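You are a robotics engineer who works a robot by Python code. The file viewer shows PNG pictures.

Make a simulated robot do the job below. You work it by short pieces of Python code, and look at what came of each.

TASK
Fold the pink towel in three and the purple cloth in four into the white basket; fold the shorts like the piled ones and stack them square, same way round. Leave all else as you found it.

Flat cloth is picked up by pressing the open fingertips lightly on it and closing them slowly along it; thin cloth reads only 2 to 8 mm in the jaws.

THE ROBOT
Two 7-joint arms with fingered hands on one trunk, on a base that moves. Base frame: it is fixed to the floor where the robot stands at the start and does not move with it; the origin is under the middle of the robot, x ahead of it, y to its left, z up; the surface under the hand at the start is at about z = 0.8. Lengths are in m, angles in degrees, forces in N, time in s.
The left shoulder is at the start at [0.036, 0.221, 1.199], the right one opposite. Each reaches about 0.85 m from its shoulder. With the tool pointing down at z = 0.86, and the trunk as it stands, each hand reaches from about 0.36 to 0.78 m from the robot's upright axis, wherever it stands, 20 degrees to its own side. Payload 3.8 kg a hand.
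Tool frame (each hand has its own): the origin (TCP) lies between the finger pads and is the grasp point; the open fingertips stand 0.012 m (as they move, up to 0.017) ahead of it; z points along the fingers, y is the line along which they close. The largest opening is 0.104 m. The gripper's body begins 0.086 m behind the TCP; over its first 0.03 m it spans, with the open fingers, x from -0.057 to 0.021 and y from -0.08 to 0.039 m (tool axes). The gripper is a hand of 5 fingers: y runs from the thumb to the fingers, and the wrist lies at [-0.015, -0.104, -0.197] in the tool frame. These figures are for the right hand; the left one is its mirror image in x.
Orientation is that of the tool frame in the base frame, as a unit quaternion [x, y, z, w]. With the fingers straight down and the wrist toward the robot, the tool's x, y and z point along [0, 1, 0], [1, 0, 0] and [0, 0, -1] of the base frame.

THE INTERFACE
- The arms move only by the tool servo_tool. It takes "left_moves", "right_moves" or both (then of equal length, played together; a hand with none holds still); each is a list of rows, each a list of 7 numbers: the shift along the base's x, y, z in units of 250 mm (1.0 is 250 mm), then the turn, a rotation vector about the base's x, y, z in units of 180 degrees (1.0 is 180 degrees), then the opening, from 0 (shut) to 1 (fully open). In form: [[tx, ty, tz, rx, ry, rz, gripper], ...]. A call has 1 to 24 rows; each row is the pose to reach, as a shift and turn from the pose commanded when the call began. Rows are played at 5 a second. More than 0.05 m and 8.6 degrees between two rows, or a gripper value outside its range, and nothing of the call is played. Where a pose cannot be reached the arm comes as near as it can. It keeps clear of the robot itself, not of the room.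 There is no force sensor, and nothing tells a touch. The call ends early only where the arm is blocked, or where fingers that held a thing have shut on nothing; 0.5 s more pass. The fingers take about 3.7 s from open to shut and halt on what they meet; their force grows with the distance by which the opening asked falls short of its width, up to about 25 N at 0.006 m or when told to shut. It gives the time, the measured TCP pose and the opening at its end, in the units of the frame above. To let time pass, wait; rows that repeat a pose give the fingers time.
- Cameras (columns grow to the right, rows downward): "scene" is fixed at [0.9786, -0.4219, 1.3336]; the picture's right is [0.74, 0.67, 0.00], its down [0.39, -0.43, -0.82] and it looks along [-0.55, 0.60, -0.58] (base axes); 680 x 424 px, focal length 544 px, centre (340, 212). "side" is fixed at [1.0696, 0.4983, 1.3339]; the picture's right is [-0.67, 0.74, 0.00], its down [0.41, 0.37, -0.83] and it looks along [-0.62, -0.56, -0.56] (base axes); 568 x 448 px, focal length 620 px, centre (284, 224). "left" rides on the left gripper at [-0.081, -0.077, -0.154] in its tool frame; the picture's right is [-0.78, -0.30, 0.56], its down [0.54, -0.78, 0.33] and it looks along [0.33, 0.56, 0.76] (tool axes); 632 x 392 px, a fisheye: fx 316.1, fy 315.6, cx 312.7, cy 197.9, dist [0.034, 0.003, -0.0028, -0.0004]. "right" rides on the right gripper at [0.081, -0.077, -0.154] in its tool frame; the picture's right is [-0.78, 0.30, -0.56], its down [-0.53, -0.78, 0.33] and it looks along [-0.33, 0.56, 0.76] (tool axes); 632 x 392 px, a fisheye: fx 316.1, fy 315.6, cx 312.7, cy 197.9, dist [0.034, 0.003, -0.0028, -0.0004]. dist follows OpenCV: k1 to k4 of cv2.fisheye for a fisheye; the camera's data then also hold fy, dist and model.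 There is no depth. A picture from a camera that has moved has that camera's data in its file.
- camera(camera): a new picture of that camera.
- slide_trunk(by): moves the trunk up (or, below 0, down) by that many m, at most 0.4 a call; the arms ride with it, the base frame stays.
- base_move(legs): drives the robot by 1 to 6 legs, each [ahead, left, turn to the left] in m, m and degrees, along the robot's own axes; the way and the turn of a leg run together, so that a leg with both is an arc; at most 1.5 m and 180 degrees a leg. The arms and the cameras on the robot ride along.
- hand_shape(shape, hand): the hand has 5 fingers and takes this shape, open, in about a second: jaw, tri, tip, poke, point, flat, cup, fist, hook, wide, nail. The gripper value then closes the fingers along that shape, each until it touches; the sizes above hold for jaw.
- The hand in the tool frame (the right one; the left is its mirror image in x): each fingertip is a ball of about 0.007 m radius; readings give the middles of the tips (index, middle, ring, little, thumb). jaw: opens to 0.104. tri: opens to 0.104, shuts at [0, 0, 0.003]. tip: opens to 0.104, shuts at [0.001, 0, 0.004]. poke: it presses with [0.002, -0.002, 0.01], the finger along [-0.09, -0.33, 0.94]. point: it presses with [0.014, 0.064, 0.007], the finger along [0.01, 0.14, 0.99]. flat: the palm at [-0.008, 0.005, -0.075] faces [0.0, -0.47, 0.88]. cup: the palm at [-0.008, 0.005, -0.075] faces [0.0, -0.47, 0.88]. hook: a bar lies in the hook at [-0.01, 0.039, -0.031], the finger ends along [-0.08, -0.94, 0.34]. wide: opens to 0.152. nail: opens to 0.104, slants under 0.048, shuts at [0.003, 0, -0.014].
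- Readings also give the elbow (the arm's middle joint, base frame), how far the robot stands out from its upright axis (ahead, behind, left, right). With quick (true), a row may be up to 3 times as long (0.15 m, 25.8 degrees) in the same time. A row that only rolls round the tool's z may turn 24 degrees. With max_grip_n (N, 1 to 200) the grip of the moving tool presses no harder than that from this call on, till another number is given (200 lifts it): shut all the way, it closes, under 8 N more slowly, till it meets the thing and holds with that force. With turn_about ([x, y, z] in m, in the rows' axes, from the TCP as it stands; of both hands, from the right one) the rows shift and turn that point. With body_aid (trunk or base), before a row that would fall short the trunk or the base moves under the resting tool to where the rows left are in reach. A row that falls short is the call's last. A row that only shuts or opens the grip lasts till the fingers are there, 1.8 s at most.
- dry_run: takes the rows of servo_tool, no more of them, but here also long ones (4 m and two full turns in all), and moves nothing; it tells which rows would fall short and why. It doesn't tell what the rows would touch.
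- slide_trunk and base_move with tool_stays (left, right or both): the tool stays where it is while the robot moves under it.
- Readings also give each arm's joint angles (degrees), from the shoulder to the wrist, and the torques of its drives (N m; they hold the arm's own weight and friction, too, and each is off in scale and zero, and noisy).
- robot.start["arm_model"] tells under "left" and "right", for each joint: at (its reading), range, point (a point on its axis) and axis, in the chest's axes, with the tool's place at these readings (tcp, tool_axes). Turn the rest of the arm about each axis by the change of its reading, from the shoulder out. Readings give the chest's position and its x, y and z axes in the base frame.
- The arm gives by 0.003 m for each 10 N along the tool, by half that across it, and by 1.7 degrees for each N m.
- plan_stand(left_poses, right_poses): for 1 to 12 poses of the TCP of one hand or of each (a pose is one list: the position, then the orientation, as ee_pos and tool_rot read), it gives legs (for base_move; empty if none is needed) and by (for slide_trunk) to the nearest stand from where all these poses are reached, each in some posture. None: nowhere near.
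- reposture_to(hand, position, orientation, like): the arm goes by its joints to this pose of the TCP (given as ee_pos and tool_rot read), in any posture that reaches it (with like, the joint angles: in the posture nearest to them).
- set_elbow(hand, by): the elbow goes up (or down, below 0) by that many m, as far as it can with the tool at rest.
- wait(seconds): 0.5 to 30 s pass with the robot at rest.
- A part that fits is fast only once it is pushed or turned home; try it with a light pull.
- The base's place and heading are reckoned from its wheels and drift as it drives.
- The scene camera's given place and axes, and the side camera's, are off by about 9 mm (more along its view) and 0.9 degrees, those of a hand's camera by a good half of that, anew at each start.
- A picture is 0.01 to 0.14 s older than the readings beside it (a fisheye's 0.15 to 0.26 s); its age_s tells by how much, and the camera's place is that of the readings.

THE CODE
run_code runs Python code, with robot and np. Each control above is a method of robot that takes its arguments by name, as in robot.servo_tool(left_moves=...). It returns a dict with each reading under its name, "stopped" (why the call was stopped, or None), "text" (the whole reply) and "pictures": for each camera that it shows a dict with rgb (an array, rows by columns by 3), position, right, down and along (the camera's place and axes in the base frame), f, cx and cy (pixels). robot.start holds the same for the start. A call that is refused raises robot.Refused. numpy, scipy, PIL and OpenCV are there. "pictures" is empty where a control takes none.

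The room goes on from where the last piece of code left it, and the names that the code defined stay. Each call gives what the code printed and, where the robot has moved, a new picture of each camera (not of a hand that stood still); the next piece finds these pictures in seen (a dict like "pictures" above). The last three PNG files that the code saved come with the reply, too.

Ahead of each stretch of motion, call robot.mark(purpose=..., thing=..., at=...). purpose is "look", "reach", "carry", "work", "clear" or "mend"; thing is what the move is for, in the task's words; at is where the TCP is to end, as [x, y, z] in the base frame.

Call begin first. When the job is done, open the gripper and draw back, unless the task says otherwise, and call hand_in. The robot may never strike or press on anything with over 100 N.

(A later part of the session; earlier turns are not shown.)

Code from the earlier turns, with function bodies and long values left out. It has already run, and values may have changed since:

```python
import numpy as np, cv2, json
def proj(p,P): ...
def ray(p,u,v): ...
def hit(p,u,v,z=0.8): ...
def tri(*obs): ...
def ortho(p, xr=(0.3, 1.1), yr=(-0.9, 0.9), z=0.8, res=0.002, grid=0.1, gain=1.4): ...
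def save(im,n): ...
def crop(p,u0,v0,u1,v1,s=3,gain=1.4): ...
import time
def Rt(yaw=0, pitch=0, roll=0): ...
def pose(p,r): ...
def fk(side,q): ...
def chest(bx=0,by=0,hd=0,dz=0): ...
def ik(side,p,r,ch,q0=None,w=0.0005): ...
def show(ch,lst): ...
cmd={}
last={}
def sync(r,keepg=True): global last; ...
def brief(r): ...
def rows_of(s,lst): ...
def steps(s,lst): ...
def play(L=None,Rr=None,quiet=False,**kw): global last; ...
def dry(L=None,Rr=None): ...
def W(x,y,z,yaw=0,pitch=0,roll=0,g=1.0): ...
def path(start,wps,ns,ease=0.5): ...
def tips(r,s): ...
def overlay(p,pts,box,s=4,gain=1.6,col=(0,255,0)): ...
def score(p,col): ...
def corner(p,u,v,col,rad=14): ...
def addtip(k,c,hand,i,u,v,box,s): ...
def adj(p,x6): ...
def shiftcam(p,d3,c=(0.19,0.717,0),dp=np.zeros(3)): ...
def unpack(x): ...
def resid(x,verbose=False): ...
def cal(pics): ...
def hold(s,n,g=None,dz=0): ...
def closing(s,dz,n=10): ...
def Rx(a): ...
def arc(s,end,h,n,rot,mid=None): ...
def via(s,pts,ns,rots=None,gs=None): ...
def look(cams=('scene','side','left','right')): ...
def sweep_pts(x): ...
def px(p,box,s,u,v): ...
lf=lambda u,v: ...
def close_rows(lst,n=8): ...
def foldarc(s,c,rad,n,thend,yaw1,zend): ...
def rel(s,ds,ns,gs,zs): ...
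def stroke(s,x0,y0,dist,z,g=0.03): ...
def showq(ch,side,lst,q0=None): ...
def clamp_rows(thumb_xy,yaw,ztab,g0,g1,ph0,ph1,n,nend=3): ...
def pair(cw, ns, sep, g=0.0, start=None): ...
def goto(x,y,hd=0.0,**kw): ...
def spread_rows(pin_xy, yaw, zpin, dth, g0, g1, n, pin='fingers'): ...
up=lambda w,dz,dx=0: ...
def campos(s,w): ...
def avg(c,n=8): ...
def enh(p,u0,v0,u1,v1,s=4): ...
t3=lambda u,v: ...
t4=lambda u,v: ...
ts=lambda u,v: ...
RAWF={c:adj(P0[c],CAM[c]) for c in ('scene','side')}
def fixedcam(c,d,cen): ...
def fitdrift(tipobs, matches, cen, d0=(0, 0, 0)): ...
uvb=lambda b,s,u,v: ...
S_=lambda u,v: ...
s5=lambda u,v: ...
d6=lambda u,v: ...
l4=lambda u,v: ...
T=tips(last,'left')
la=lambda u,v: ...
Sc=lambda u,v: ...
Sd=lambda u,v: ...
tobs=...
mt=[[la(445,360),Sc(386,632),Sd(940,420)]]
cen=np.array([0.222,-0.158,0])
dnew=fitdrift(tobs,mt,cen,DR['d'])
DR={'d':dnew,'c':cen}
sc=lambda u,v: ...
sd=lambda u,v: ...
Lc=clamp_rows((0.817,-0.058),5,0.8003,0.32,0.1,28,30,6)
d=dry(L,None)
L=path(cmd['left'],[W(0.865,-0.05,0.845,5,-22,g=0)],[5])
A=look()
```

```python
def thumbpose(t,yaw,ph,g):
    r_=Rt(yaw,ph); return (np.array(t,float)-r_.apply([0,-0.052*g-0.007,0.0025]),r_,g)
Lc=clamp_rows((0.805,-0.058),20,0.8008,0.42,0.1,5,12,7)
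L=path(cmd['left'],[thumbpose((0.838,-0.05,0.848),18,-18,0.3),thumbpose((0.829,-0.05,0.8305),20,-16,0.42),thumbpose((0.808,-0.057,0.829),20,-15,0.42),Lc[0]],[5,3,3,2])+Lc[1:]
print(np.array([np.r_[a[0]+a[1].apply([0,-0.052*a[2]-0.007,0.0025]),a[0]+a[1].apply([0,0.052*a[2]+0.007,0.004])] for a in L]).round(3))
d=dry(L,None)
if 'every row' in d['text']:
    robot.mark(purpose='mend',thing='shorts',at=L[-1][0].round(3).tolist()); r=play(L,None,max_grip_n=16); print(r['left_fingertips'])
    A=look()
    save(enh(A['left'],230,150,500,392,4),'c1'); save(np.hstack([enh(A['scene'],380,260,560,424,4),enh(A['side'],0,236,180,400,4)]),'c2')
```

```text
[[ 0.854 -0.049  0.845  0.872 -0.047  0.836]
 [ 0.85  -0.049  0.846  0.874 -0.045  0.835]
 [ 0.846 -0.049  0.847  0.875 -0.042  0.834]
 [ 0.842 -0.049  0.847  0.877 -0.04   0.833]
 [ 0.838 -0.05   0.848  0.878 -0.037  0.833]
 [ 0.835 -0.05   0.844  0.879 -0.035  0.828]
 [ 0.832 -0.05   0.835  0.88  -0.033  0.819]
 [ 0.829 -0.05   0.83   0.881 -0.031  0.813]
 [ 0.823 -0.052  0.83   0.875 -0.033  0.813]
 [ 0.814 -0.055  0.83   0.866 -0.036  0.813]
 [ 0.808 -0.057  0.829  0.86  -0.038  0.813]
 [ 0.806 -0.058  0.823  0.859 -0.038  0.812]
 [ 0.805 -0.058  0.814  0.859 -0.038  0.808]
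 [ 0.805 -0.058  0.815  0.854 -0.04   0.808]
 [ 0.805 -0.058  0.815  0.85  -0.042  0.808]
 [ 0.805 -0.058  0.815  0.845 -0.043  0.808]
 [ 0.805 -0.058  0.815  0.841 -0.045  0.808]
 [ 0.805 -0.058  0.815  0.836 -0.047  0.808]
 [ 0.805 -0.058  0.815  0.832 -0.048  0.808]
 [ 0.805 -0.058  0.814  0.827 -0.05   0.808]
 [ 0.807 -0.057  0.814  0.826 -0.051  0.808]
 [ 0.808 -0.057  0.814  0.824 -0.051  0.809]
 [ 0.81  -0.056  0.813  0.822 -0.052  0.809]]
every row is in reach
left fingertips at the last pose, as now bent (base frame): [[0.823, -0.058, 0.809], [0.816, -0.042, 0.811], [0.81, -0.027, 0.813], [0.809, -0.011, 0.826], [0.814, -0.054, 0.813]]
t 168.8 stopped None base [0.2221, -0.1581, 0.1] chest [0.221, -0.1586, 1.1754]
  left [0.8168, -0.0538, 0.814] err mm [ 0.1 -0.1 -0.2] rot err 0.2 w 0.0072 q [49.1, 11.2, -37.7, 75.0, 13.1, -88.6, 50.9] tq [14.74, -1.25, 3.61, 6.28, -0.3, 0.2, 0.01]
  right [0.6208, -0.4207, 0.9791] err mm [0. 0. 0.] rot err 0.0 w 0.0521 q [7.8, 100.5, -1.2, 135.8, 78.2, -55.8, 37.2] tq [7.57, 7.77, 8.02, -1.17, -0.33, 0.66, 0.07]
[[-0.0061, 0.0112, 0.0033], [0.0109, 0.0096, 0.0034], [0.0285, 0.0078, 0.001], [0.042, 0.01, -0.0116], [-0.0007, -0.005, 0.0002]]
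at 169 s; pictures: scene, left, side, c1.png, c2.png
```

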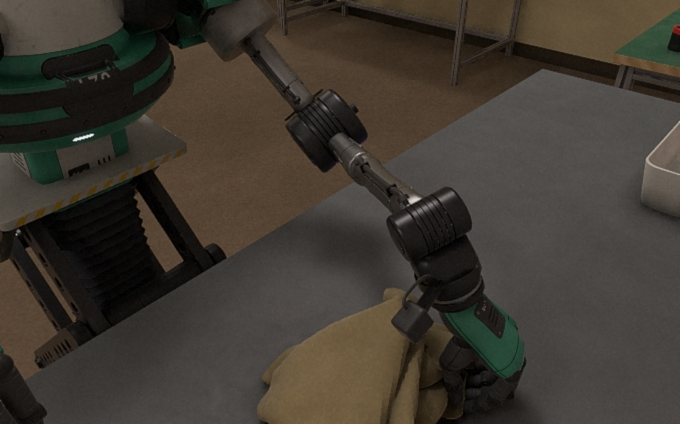

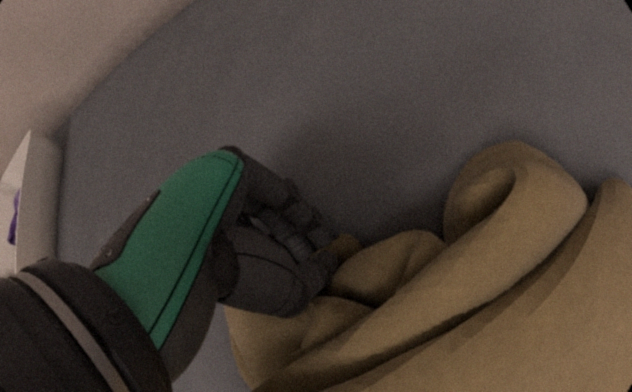

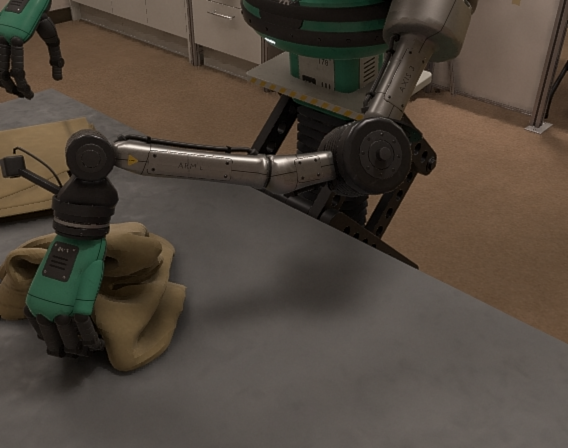

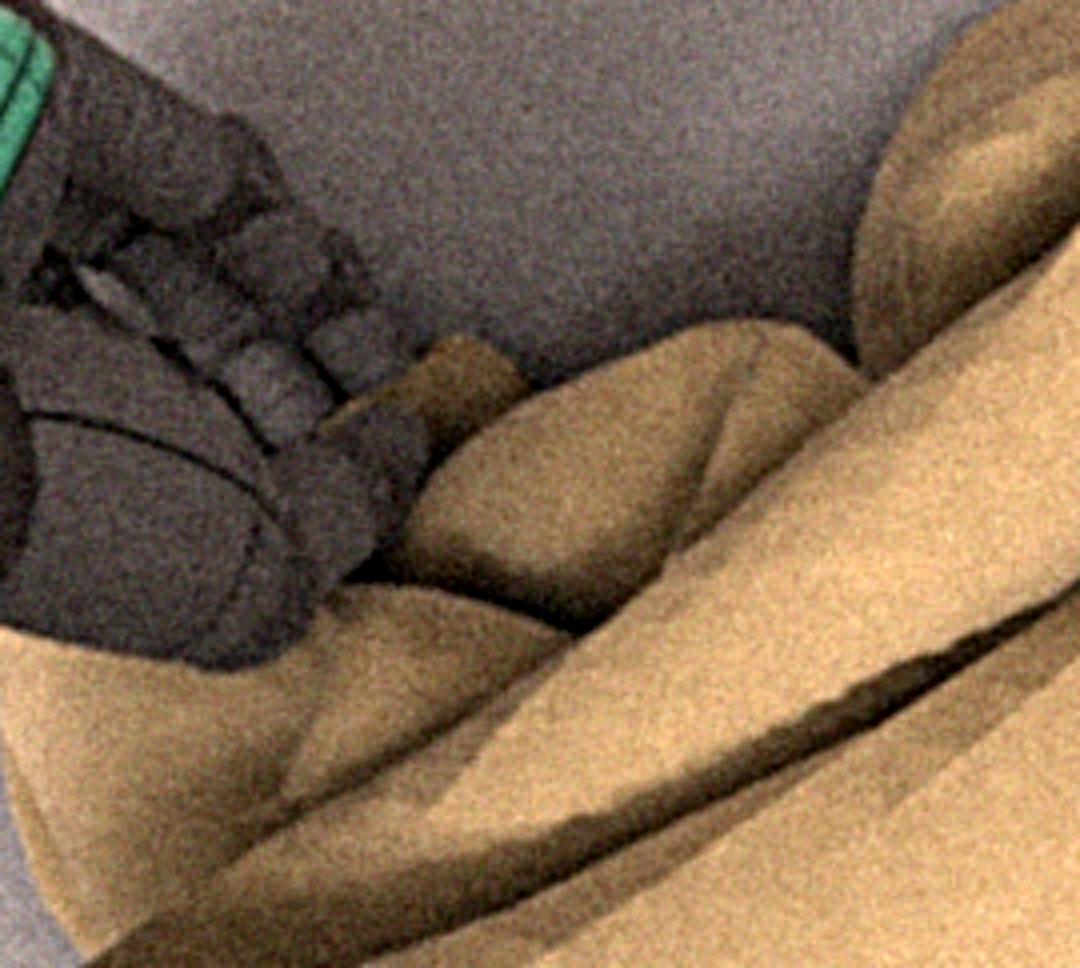

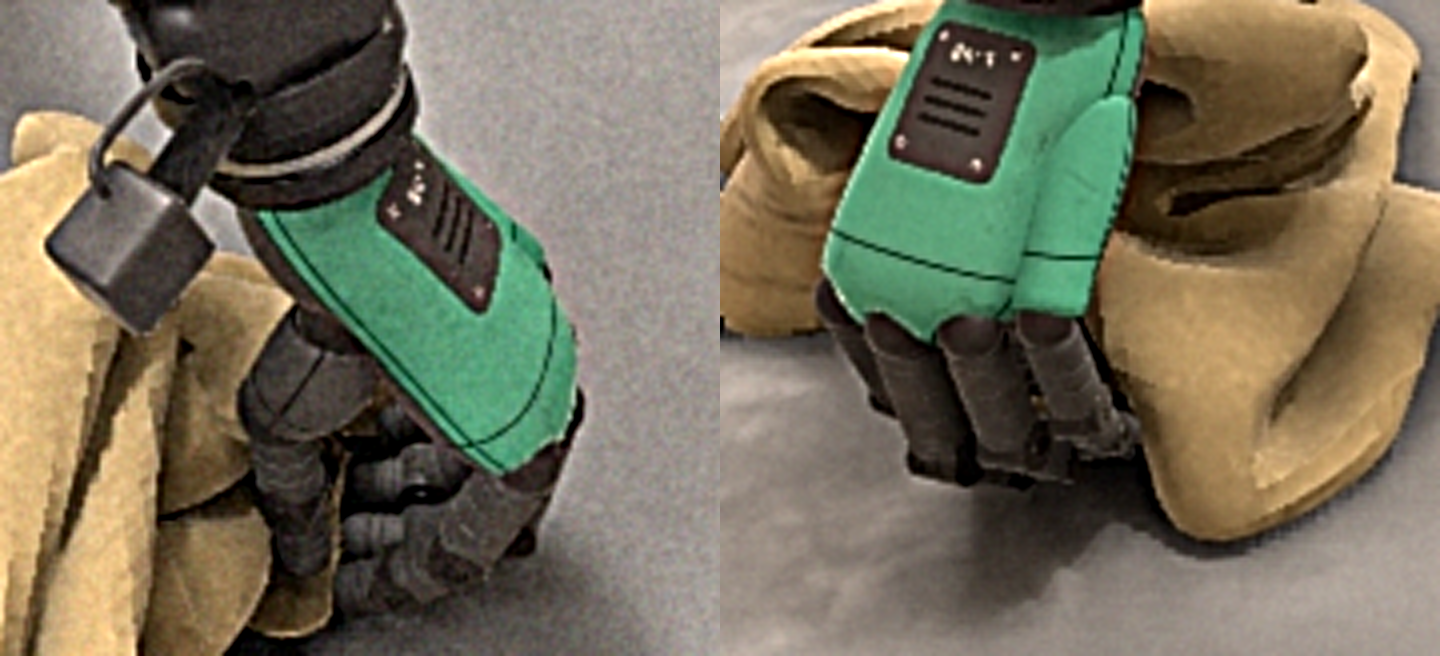

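```python
L=path(cmd['left'],[W(0.835,-0.035,0.85,15,-8,g=0),W(0.835,0.02,0.95,5,0,g=0)],[4,6])
robot.mark(purpose='work',thing='shorts',at=[0.75,0.15,1.15])
try: r=play(L,None)
except RuntimeError: pass
print(last['left_fingertips'])
```

```text
t 171.3 stopped None base [0.2221, -0.158, 0.1] chest [0.2208, -0.1583, 1.1754]
  left [0.8343, 0.0197, 0.9504] err mm [-0.7 -0.3  0.4] rot err 0.1 w 0.0053 q [52.3, 24.2, -29.9, 92.9, 22.7, -90.1, 32.4] tq [15.31, 1.34, 4.9, 5.39, -0.49, 0.58, -0.01]
  right [0.6206, -0.4205, 0.9793] err mm [-0.2  0.2  0.2] rot err 0.0 w 0.0521 q [7.8, 100.5, -1.2, 135.8, 78.2, -55.8, 37.2] tq [6.97, 7.87, 7.98, -1.25, -0.32, 0.69, 0.12]
[[-0.0061, 0.0112, 0.0033], [0.0109, 0.0096, 0.0034], [0.0281, 0.0053, -0.0006], [0.0437, 0.0074, -0.0121], [-0.0017, -0.0039, 0.0007]]
at 171 s; pictures: scene, left, side
```

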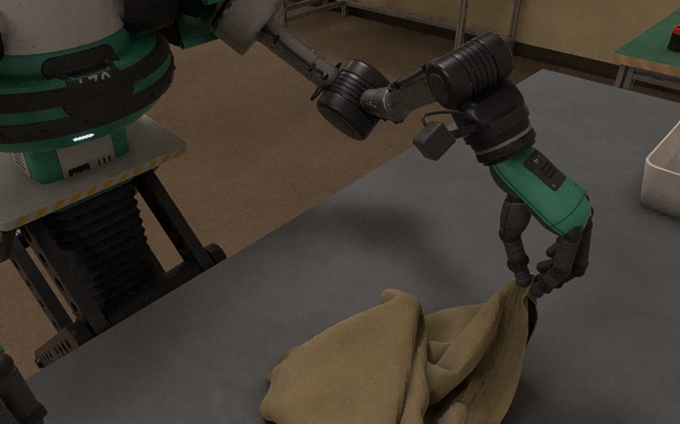

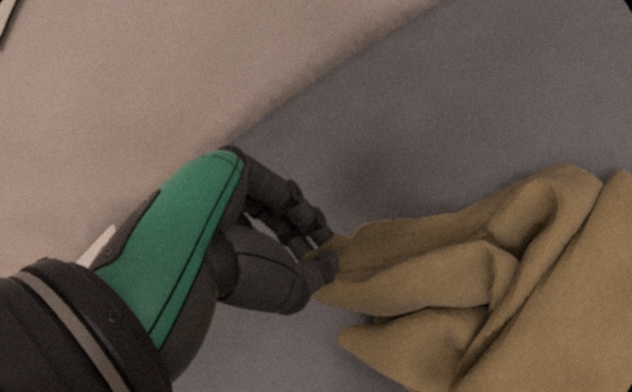

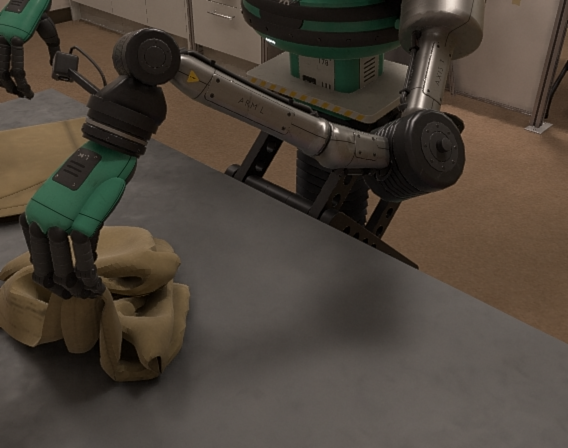

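```python
L=path(cmd['left'],[W(0.80,0.17,1.13,-5,10,g=0)],[11])
d=dry(L,None)
try: r=play(L,None)
except RuntimeError: pass
print(last['left_fingertips'])
```

```text
every row is in reach
left fingertips at the last pose, as now bent (base frame): [[0.811, 0.163, 1.128], [0.811, 0.18, 1.129], [0.807, 0.197, 1.131], [0.808, 0.212, 1.143], [0.796, 0.168, 1.129]]
t 174.2 stopped None base [0.2221, -0.158, 0.1] chest [0.2211, -0.1585, 1.1757]
  left [0.8003, 0.1698, 1.1293] err mm [ 0.3 -0.2 -0.7] rot err 0.3 w 0.0053 q [59.4, 41.9, -10.0, 99.4, 45.9, -95.4, 10.7] tq [13.84, 4.34, 4.91, 4.28, -0.35, 1.12, 0.07]
  right [0.6209, -0.4206, 0.9791] err mm [0.1 0.1 0. ] rot err 0.0 w 0.0521 q [7.6, 100.5, -1.1, 135.8, 78.2, -55.8, 37.2] tq [7.43, 8.51, 8.02, -1.4, -0.29, 0.67, 0.06]
[[-0.0061, 0.0112, 0.0033], [0.0106, 0.009, 0.0033], [0.0281, 0.0053, -0.0006], [0.0437, 0.0074, -0.0121], [-0.0017, -0.0039, 0.0007]]
at 174 s; pictures: scene, left, side
```

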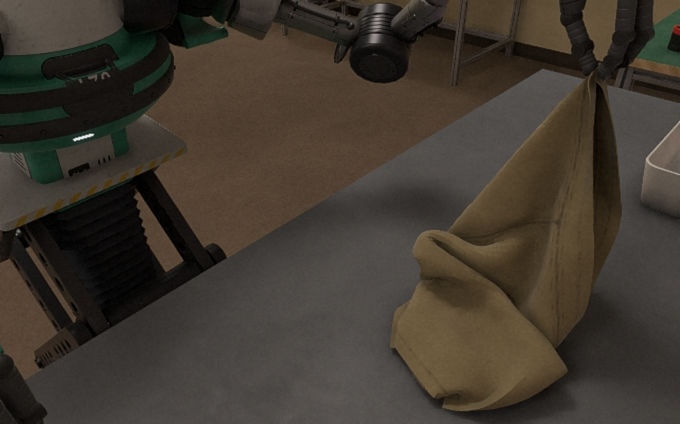

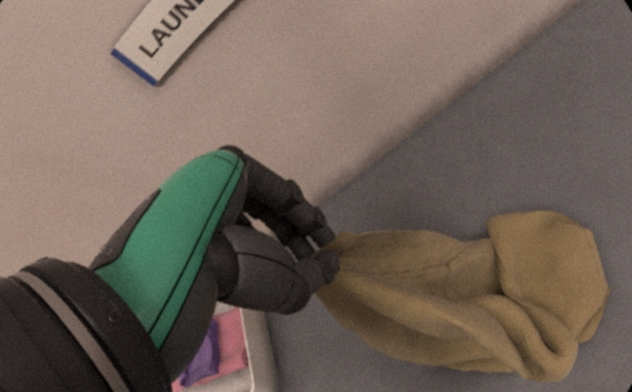

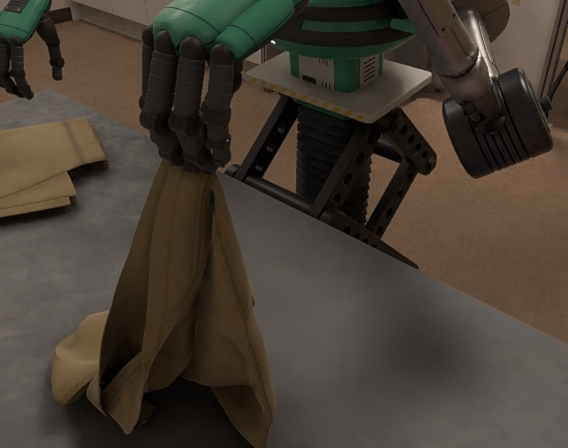

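```python
A={c:avg(c,5) for c in ('right','left','scene','side')}
save(enh(A['scene'],380,60,640,424,3),'c1'); save(enh(A['side'],40,150,300,448,4),'c2'); save(enh(A['left'],300,180,632,392,3),'c3')
```

```text
at 175 s; pictures: c1.png, c2.png, c3.png
```

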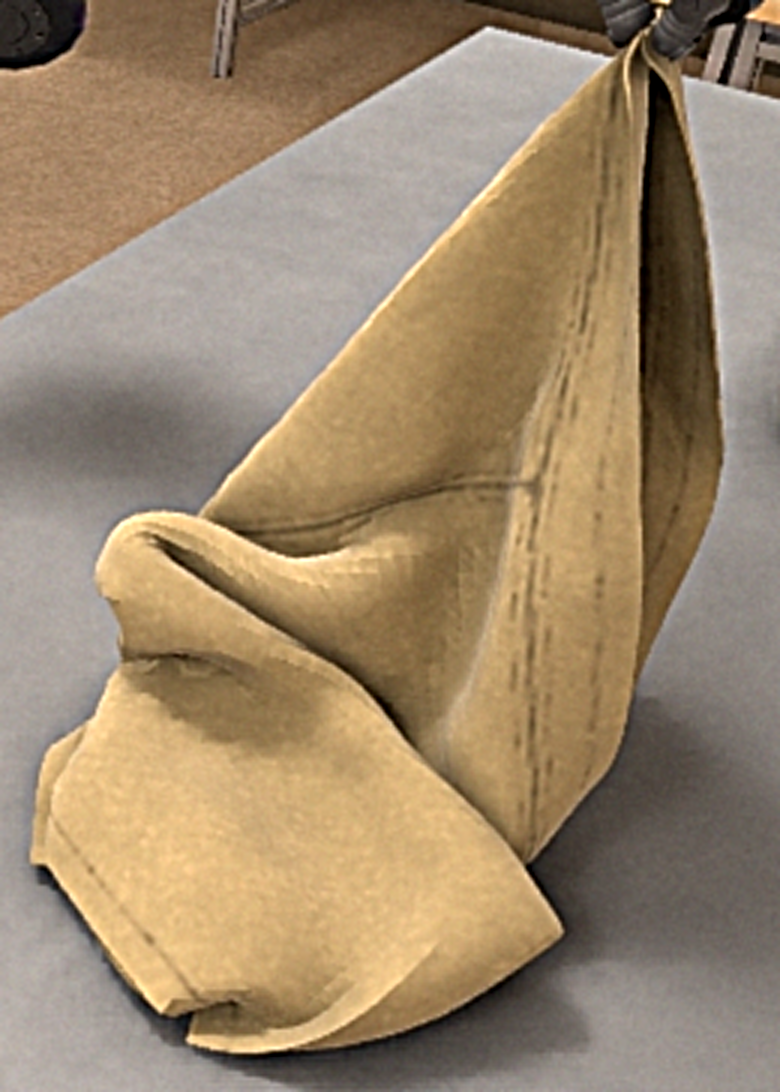

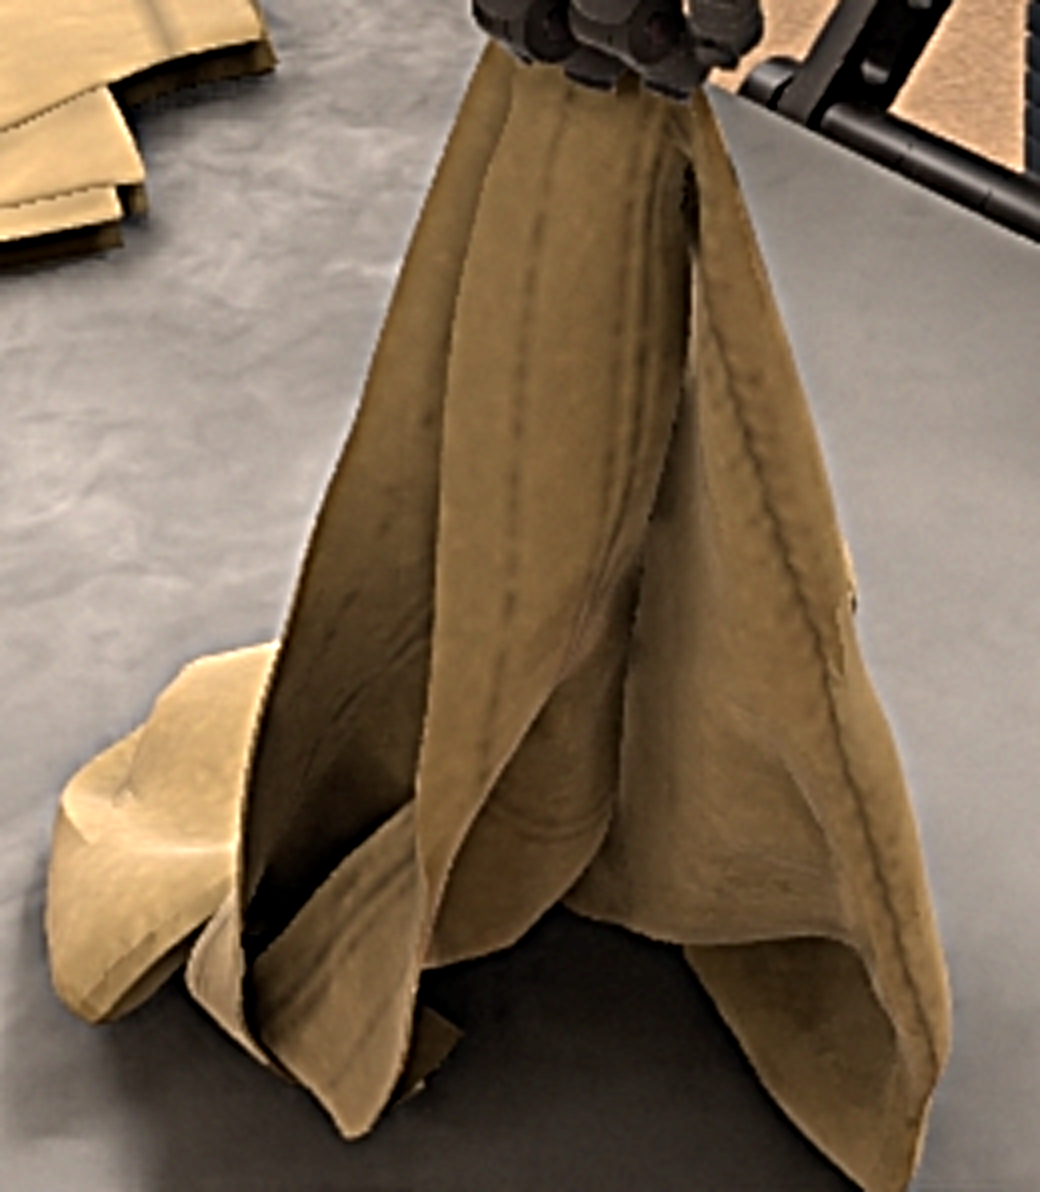

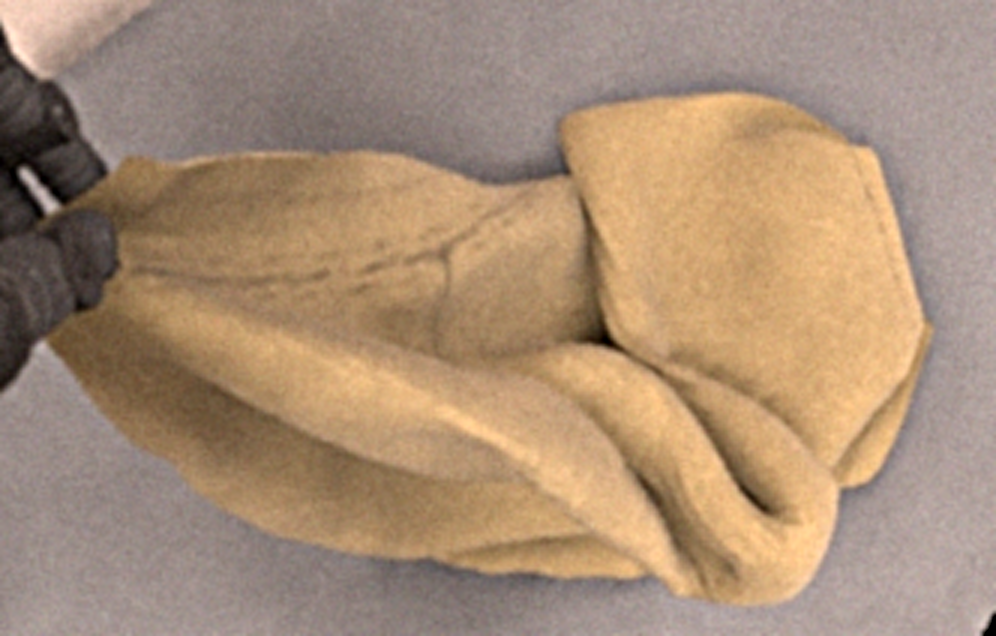

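```python
L=path(cmd['left'],[W(0.76,0.15,1.30,-5,28,g=0)],[9])
Rr=path(cmd['right'],[W(0.66,-0.28,1.0,25,0,g=0.6)],[9])
d=dry(L,Rr)
if 'every row' in d['text']:
    robot.mark(purpose='work',thing='shorts',at=[0.76,0.15,1.30])
    try: r=play(L,Rr)
    except RuntimeError: pass
    print(last['left_fingertips'])
    A={c:avg(c,5) for c in ('right','left','scene','side')}
    save(enh(A['scene'],380,0,640,424,2),'c1'); save(enh(A['side'],60,0,360,448,2),'c2')
```

```text
every row is in reach
left fingertips at the last pose, as now bent (base frame): [[0.771, 0.143, 1.302], [0.77, 0.16, 1.302], [0.767, 0.177, 1.303], [0.764, 0.193, 1.314], [0.757, 0.147, 1.297]]
right fingertips at the last pose, as now bent (base frame): [[0.687, -0.26, 0.996], [0.695, -0.275, 0.996], [0.702, -0.29, 1.0], [0.71, -0.303, 1.012], [0.629, -0.294, 0.997]]
t 177.4 stopped None base [0.2221, -0.1581, 0.1] chest [0.2212, -0.1586, 1.1757]
  left [0.7603, 0.1495, 1.2997] err mm [ 0.3 -0.5 -0.3] rot err 0.4 w 0.0053 q [75.7, 41.0, -7.5, 105.6, 46.5, -99.7, 15.0] tq [12.73, 2.37, 3.88, 2.65, -0.36, 1.54, 0.04]
  right [0.66, -0.2801, 0.9992] err mm [ 0.  -0.1 -0.8] rot err 0.1 w 0.0604 q [-27.5, 132.4, 35.4, 130.6, 78.9, -37.4, 58.0] tq [11.44, 2.43, 6.78, -2.71, -0.47, 0.61, 0.12]
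[[-0.0061, 0.0112, 0.0033], [0.0106, 0.009, 0.0033], [0.0281, 0.0053, -0.0006], [0.0437, 0.0074, -0.0121], [-0.0017, -0.0039, 0.0007]]
at 178 s; pictures: scene, right, left, side, c1.png, c2.png
```

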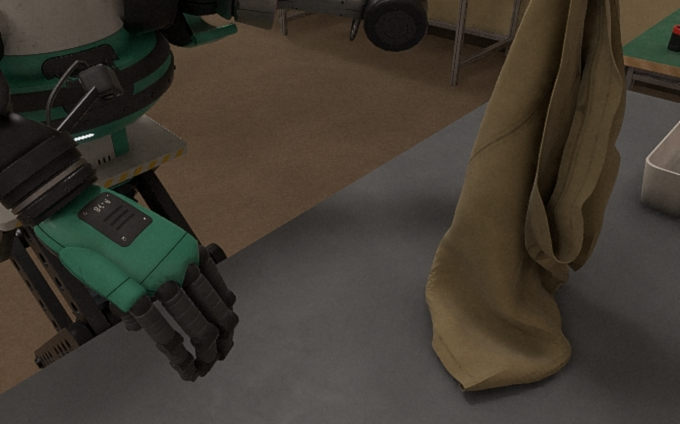

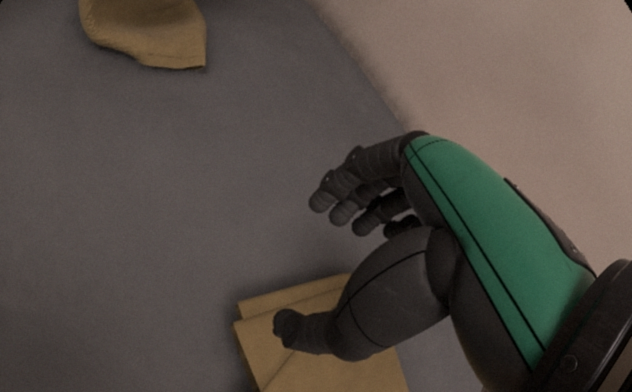

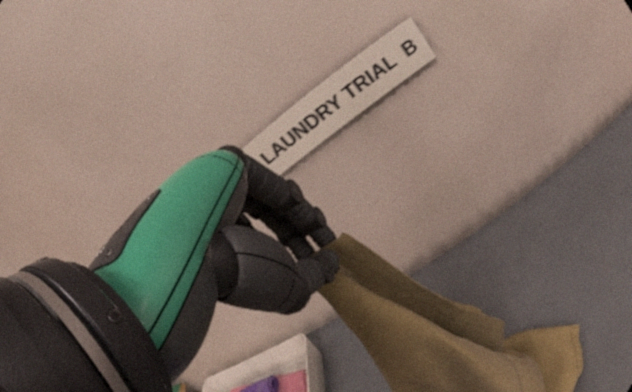

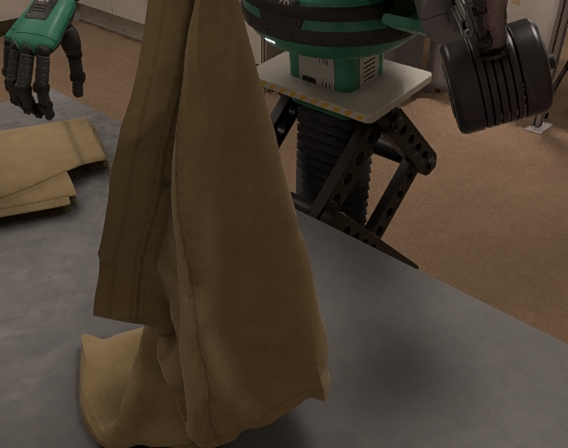

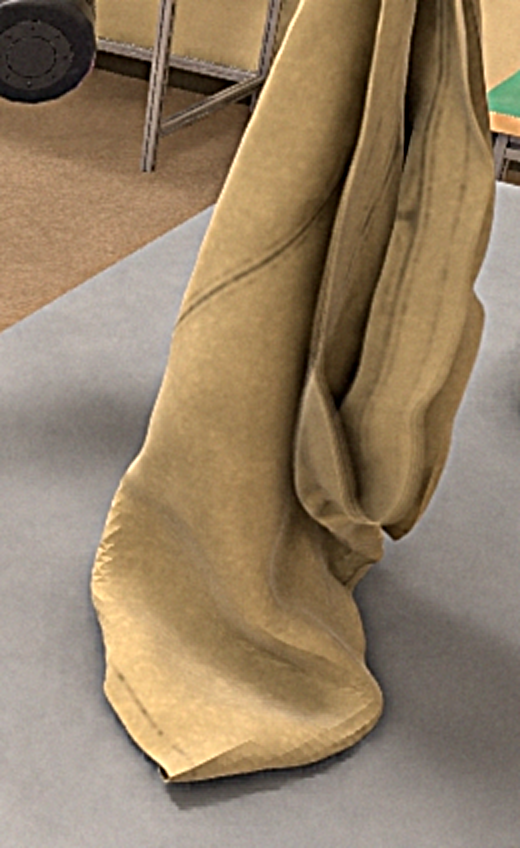

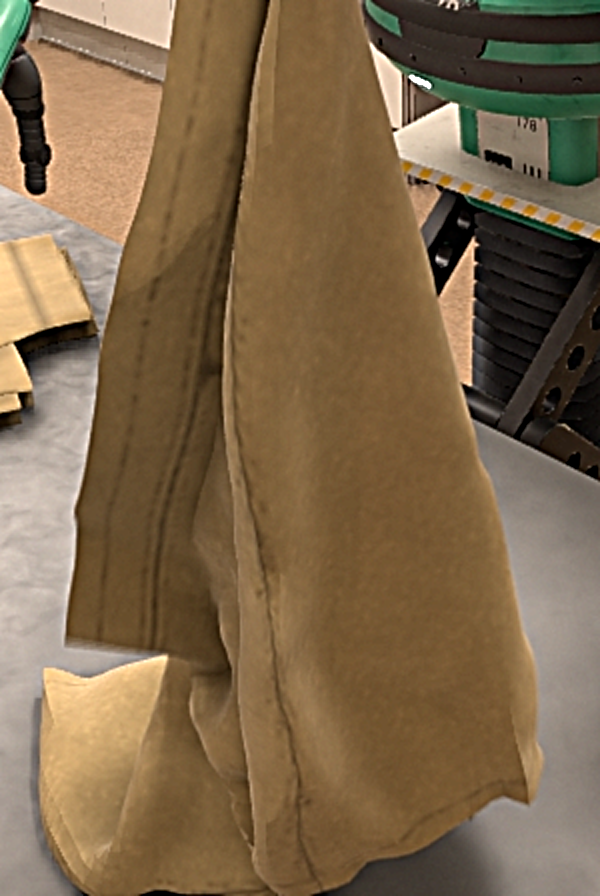

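```python
save(np.hstack([enh(A['scene'],500,170,630,300,6),enh(A['side'],70,230,200,360,6)]),'c1')
# epipolar guide: side corner's ray drawn in the scene picture
for uv in [(93,317),(137,323),(170,333),(98,260)]:
    print(uv,[(z,hit(A['side'],*uv,z).round(3),proj(A['scene'],hit(A['side'],*uv,z))[0].round()) for z in (0.9,0.92,0.94,0.96,0.98)])
print(last['right_elbow'])
```

```text
(93, 317) [(0.9, array([0.834, 0.023, 0.9  ]), array([520., 314.])), (0.92, array([0.845, 0.045, 0.92 ]), array([541., 295.])), (0.94, array([0.855, 0.066, 0.94 ]), array([563., 276.])), (0.96, array([0.865, 0.088, 0.96 ]), array([585., 256.])), (0.98, array([0.875, 0.109, 0.98 ]), array([607., 236.]))]
(137, 323) [(0.9, array([0.809, 0.064, 0.9  ]), array([516., 285.])), (0.92, array([0.82 , 0.084, 0.92 ]), array([537., 268.])), (0.94, array([0.832, 0.103, 0.94 ]), array([557., 251.])), (0.96, array([0.843, 0.123, 0.96 ]), array([578., 233.])), (0.98, array([0.855, 0.142, 0.98 ]), array([600., 215.]))]
(170, 333) [(0.9, array([0.795, 0.1  , 0.9  ]), array([520., 264.])), (0.92, array([0.807, 0.118, 0.92 ]), array([539., 249.])), (0.94, array([0.819, 0.136, 0.94 ]), array([559., 233.])), (0.96, array([0.831, 0.154, 0.96 ]), array([579., 217.])), (0.98, array([0.844, 0.172, 0.98 ]), array([600., 200.]))]
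(98, 260) [(0.9, array([ 0.775, -0.057,  0.9  ]), array([434., 328.])), (0.92, array([ 0.788, -0.032,  0.92 ]), array([459., 308.])), (0.94, array([ 0.801, -0.007,  0.94 ]), array([485., 287.])), (0.96, array([0.814, 0.018, 0.96 ]), array([511., 267.])), (0.98, array([0.827, 0.044, 0.98 ]), array([537., 246.]))]
[0.399, -0.5841, 1.3311]
at 178 s; pictures: c1.png
```

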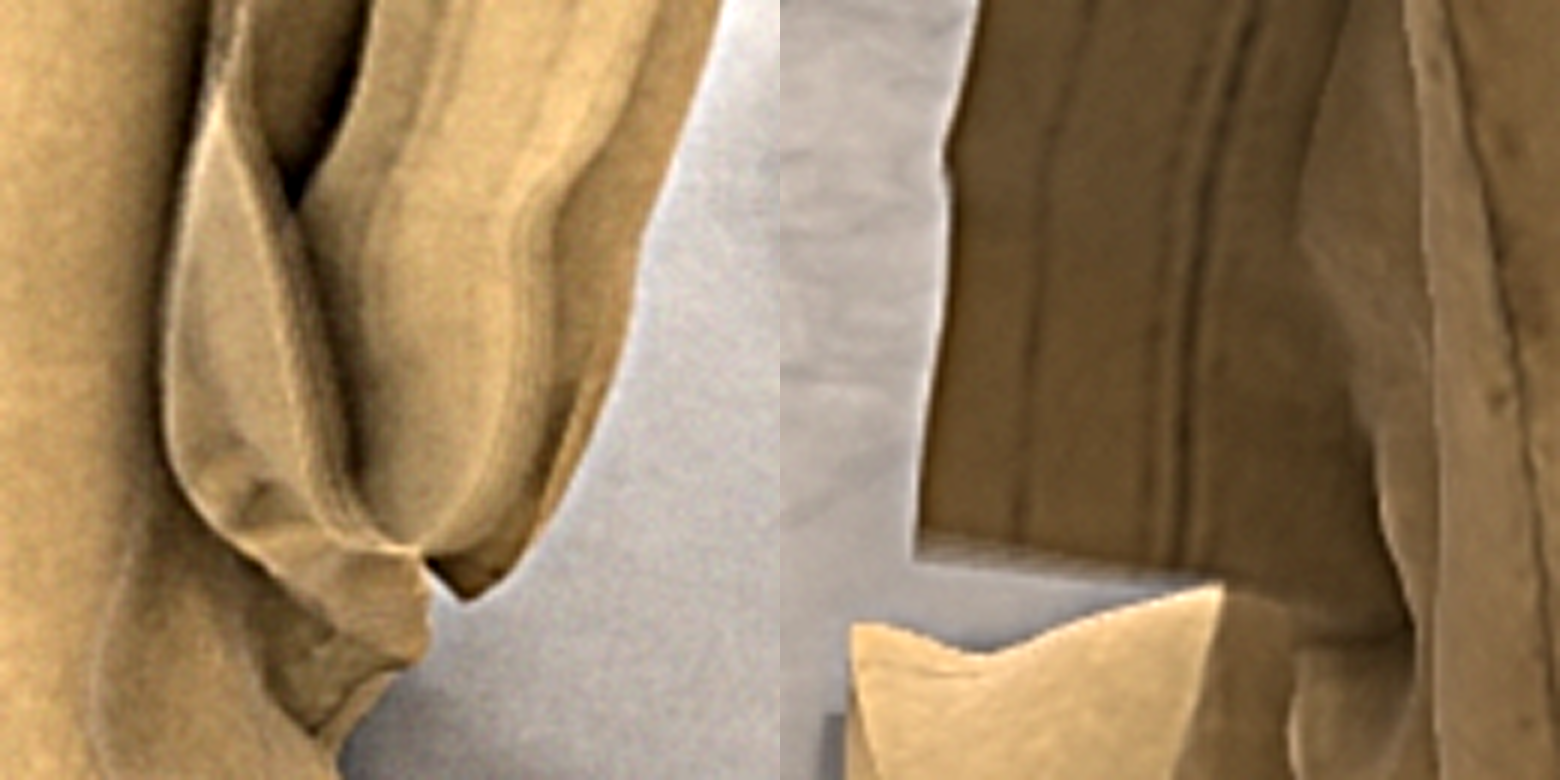

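```python
time.sleep(2.3)
A={c:avg(c,3) for c in ('scene','side','left')}
save(np.hstack([enh(A['scene'],490,150,640,310,5),enh(A['side'],60,220,210,380,5)]),'c1')
print(robot.camera(camera='side')['text'][:200])
```

```text
taken
at 182 s; pictures: c1.png
```

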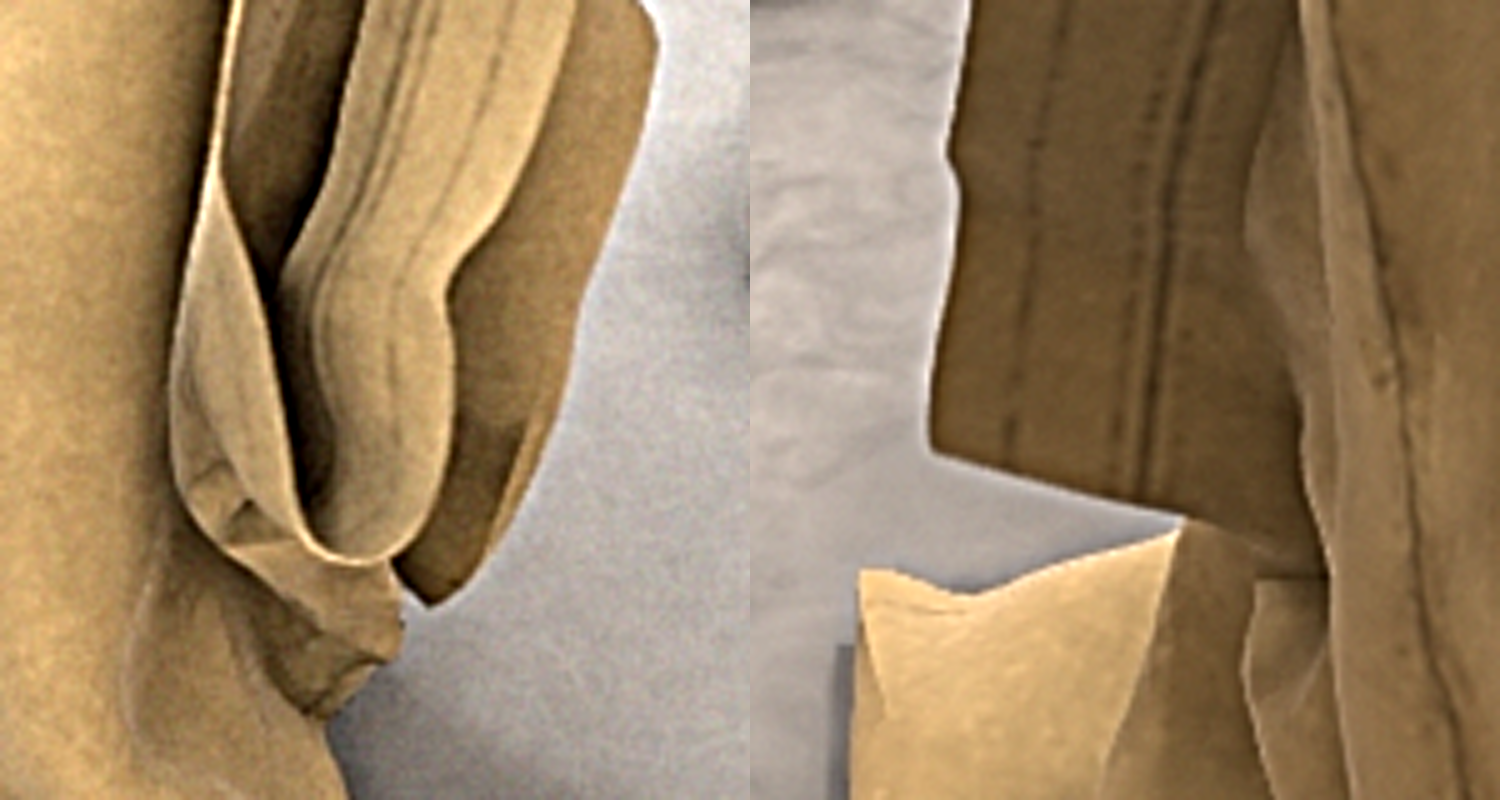

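```python
sc=lambda u,v:px(A['scene'],(490,150),5,u,v); sd=lambda u,v:px(A['side'],(60,220),5,u-750,v)
print('bottom',tri(sc(365,562),sd(932,450)))
print('kink',tri(sc(447,290),sd(955,185)))
for z in (0.93,0.94,0.95): print(z,'band seam',hit(*sd(1140,500),z),'further',hit(*sd(1290,560),z))
X=tri(sc(365,562),sd(932,450))[0]
# seam point 0.045 from the edge along the silhouette ray
for z in np.arange(0.92,0.965,0.005):
    Y=hit(*sd(1140,500),z); print(round(z,3),Y,np.linalg.norm(Y-X).round(3),((proj(A['scene'],Y)[0]-[490,150])*5).round())
ims=[]
for i in range(4):
    time.sleep(0.3); ims.append(crop(robot.camera(camera='side')['pictures']['side'],70,270,150,340,4,2.5))
save(np.hstack(ims),'c1')
```

```text
bottom (array([0.8508, 0.0712, 0.9518]), array([0.0022, 0.0022]))
kink (array([0.8452, 0.0852, 1.0153]), array([0.0002, 0.0002]))
0.93 band seam [0.8228 0.0899 0.93  ] further [0.8137 0.124  0.93  ]
0.94 band seam [0.8286 0.0997 0.94  ] further [0.8198 0.1331 0.94  ]
0.95 band seam [0.8344 0.1096 0.95  ] further [0.8258 0.1421 0.95  ]
0.92 [0.817 0.08  0.92 ] 0.047 [212. 590.]
0.925 [0.8199 0.0849 0.925 ] 0.043 [238. 569.]
0.93 [0.8228 0.0899 0.93  ] 0.04 [264. 547.]
0.935 [0.8257 0.0948 0.935 ] 0.038 [290. 526.]
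0.94 [0.8286 0.0997 0.94  ] 0.038 [316. 504.]
0.945 [0.8315 0.1047 0.945 ] 0.039 [343. 482.]
0.95 [0.8344 0.1096 0.95  ] 0.042 [369. 460.]
0.955 [0.8373 0.1146 0.955 ] 0.045 [396. 438.]
0.96 [0.8402 0.1195 0.96  ] 0.05 [423. 416.]
at 183 s; pictures: c1.png
```

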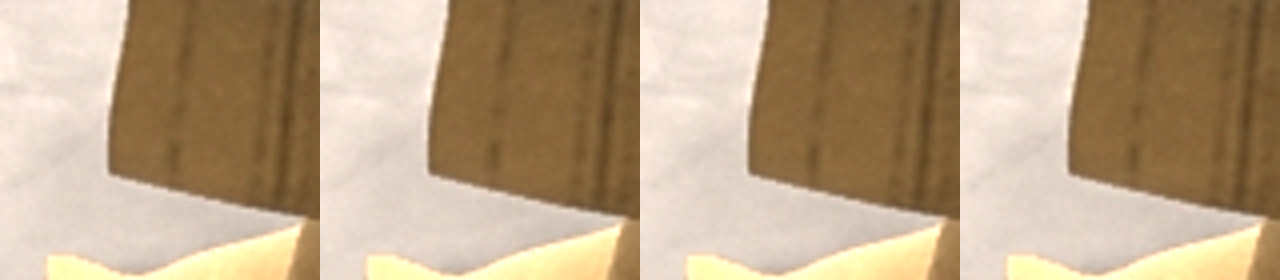

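```python
ch=(np.array(last['chest position']),np.array(last['chest axes']).T)
q,e,a,pts=ik('right',[0.70,-0.17,1.03],Rt(0,10,55),ch,np.array([40,40,-40,110,40,-60,30.])); print(q,e,a,pts[3])
L=path(cmd['left'],[W(0.69,0.07,1.36,-38,35,g=0)],[12])
d=dry(L,None)
Rr=path(cmd['right'],[W(0.70,-0.20,1.03,0,10,55,g=0.65)],[12])
d=dry(None,Rr)
showq(ch,'right',[(list(w[0].round(2)),(25-25*(i+1)/4,10*(i+1)/4,55*(i+1)/4)) for i,w in enumerate(Rr[2::3])])
```

```text
[ 24.5939  30.8238 -21.6733 127.9906  44.254  -56.213   59.4718] 6.652201409962478e-07 0.0003090192693598659 [ 0.3665 -0.5197  0.9358]
every row is in reach
left fingertips at the last pose, as now bent (base frame): [[0.695, 0.058, 1.363], [0.704, 0.073, 1.363], [0.71, 0.089, 1.363], [0.716, 0.104, 1.374], [0.687, 0.07, 1.357]]
every row is in reach
right fingertips at the last pose, as now bent (base frame): [[0.737, -0.193, 1.039], [0.739, -0.203, 1.026], [0.741, -0.215, 1.015], [0.744, -0.234, 1.009], [0.662, -0.197, 1.022]]
right [np.float64(0.67), np.float64(-0.26), np.float64(1.01)] (18.75, 2.5, 13.75) [-30. 128.  37. 129.  81. -31.  64.] 0.0 0.0 elb [ 0.4  -0.6   1.31] wr [ 0.58 -0.35  1.19]
right [np.float64(0.68), np.float64(-0.24), np.float64(1.02)] (12.5, 5.0, 27.5) [-35. 123.  39. 128.  75. -24.  76.] 0.0 0.0 elb [ 0.4  -0.61  1.29] wr [ 0.59 -0.37  1.18]
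right [np.float64(0.69), np.float64(-0.22), np.float64(1.02)] (6.25, 7.5, 41.25) [-52. 116.  51. 128.  53. -20.  97.] 0.0 0.0 elb [ 0.4  -0.63  1.23] wr [ 0.58 -0.37  1.14]
right [np.float64(0.7), np.float64(-0.2), np.float64(1.03)] (0.0, 10.0, 55.0) [-64. 115.  58. 128.  13. -17. 139.] 0.0 0.0 elb [ 0.41 -0.63  1.21] wr [ 0.58 -0.37  1.11]
at 183 s; pictures: scene, side
```

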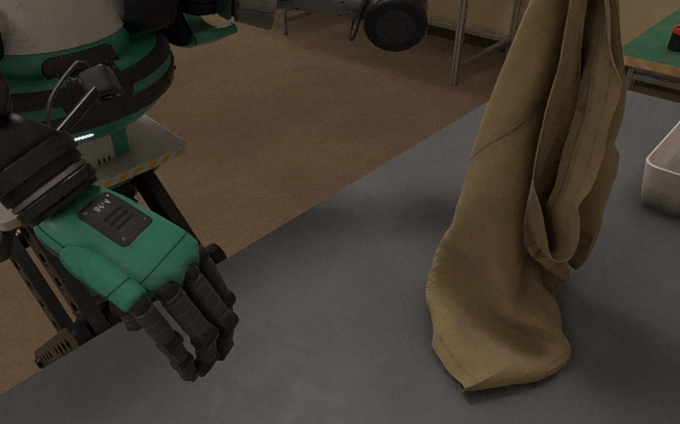

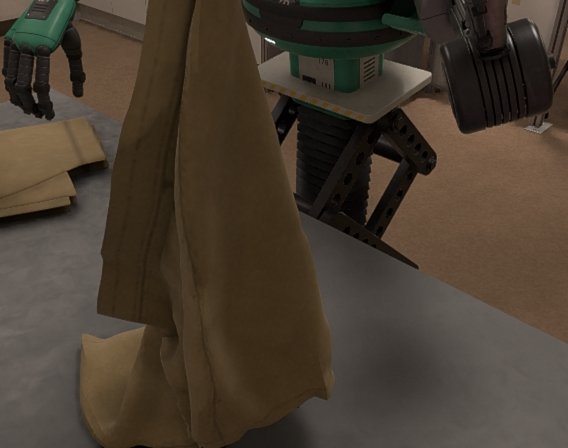

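```python
robot.mark(purpose='reach',thing='shorts',at=[0.70,-0.20,1.03])
r=robot.reposture_to(hand='right',position=[0.70,-0.22,1.03],orientation=list(map(float,Rt(0,10,55).as_quat())),like=[42,45,-42,124,52,-48,62]); keep=cmd['left']; sync(r); cmd['left']=keep; brief(r); print(r['right_elbow'])
robot.mark(purpose='work',thing='shorts',at=[0.69,0.07,1.36])
r=play(L,None)
time.sleep(2.3)
A={c:avg(c,2) for c in ('scene','side','left','right')}
```

```text
t 185.9 stopped None base [0.2221, -0.1581, 0.1] chest [0.2216, -0.1584, 1.175]
  left [0.7603, 0.1498, 1.2993] err mm [ 0.3 -0.2 -0.7] rot err 0.4 w 0.0053 q [75.9, 41.0, -7.5, 105.6, 46.6, -99.8, 15.0] tq [13.01, 2.42, 3.86, 2.47, -0.38, 1.49, 0.06]
  right [0.7008, -0.2205, 1.0302] err mm [0. 0. 0.] rot err 0.0 w 0.0604 q [40.2, 63.4, -40.0, 128.7, 54.3, -32.6, 76.2] tq [9.86, 4.48, 8.64, 2.15, -0.19, 1.19, 0.04]
[0.362, -0.632, 1.0599]
t 189.0 stopped None base [0.2221, -0.158, 0.1] chest [0.2215, -0.1584, 1.1753]
  left [0.6905, 0.0696, 1.3596] err mm [ 0.5 -0.4 -0.4] rot err 0.3 w 0.0053 q [81.3, 36.5, -0.5, 104.0, 74.5, -99.1, 4.4] tq [13.14, 1.18, 2.75, 1.31, -0.18, 1.58, 0.07]
  right [0.6996, -0.2204, 1.0299] err mm [-1.2  0.1 -0.3] rot err 0.5 w 0.0604 q [40.3, 63.7, -40.3, 128.6, 55.4, -32.2, 75.2] tq [10.46, 4.61, 8.26, 2.23, -0.2, 1.25, 0.04]
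at 190 s; pictures: scene, right, left, side
```

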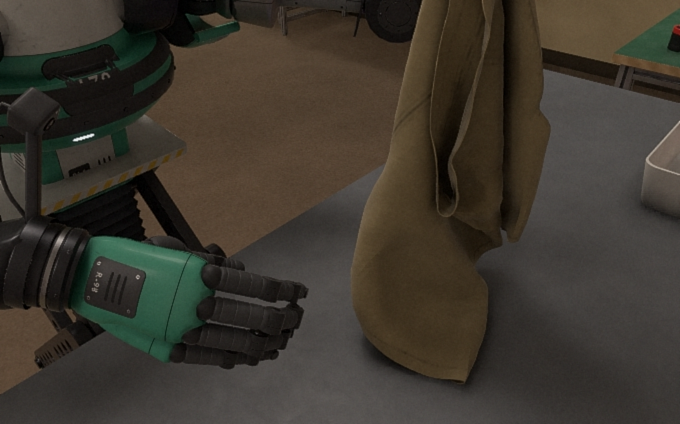

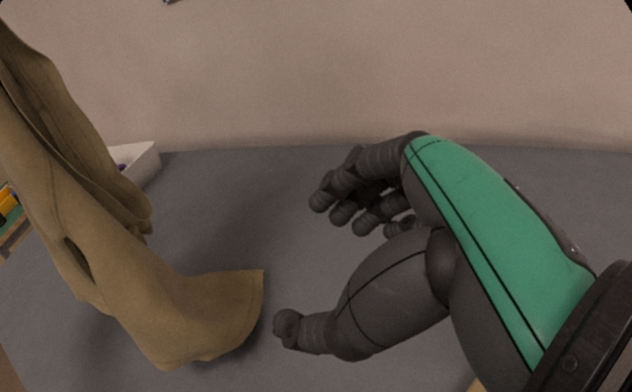

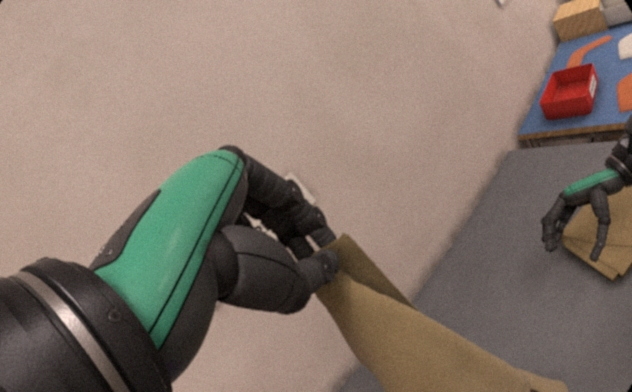

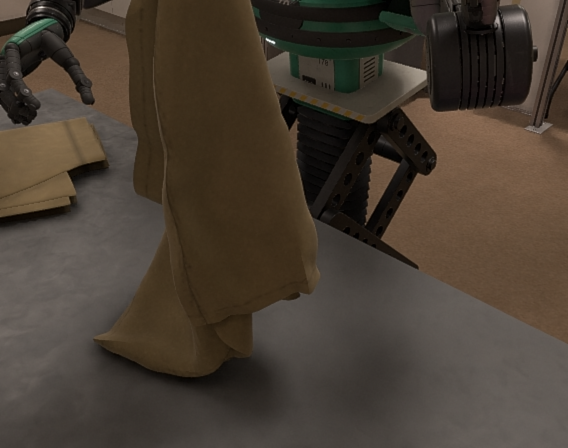

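```python
time.sleep(2.3)
A={c:avg(c,2) for c in ('scene','side','right')}
save(np.hstack([enh(A['scene'],390,100,530,260,4),enh(A['side'],100,90,200,250,4),enh(A['right'],60,130,180,290,4)]),'c1')
```

```text
at 190 s; pictures: c1.png
```

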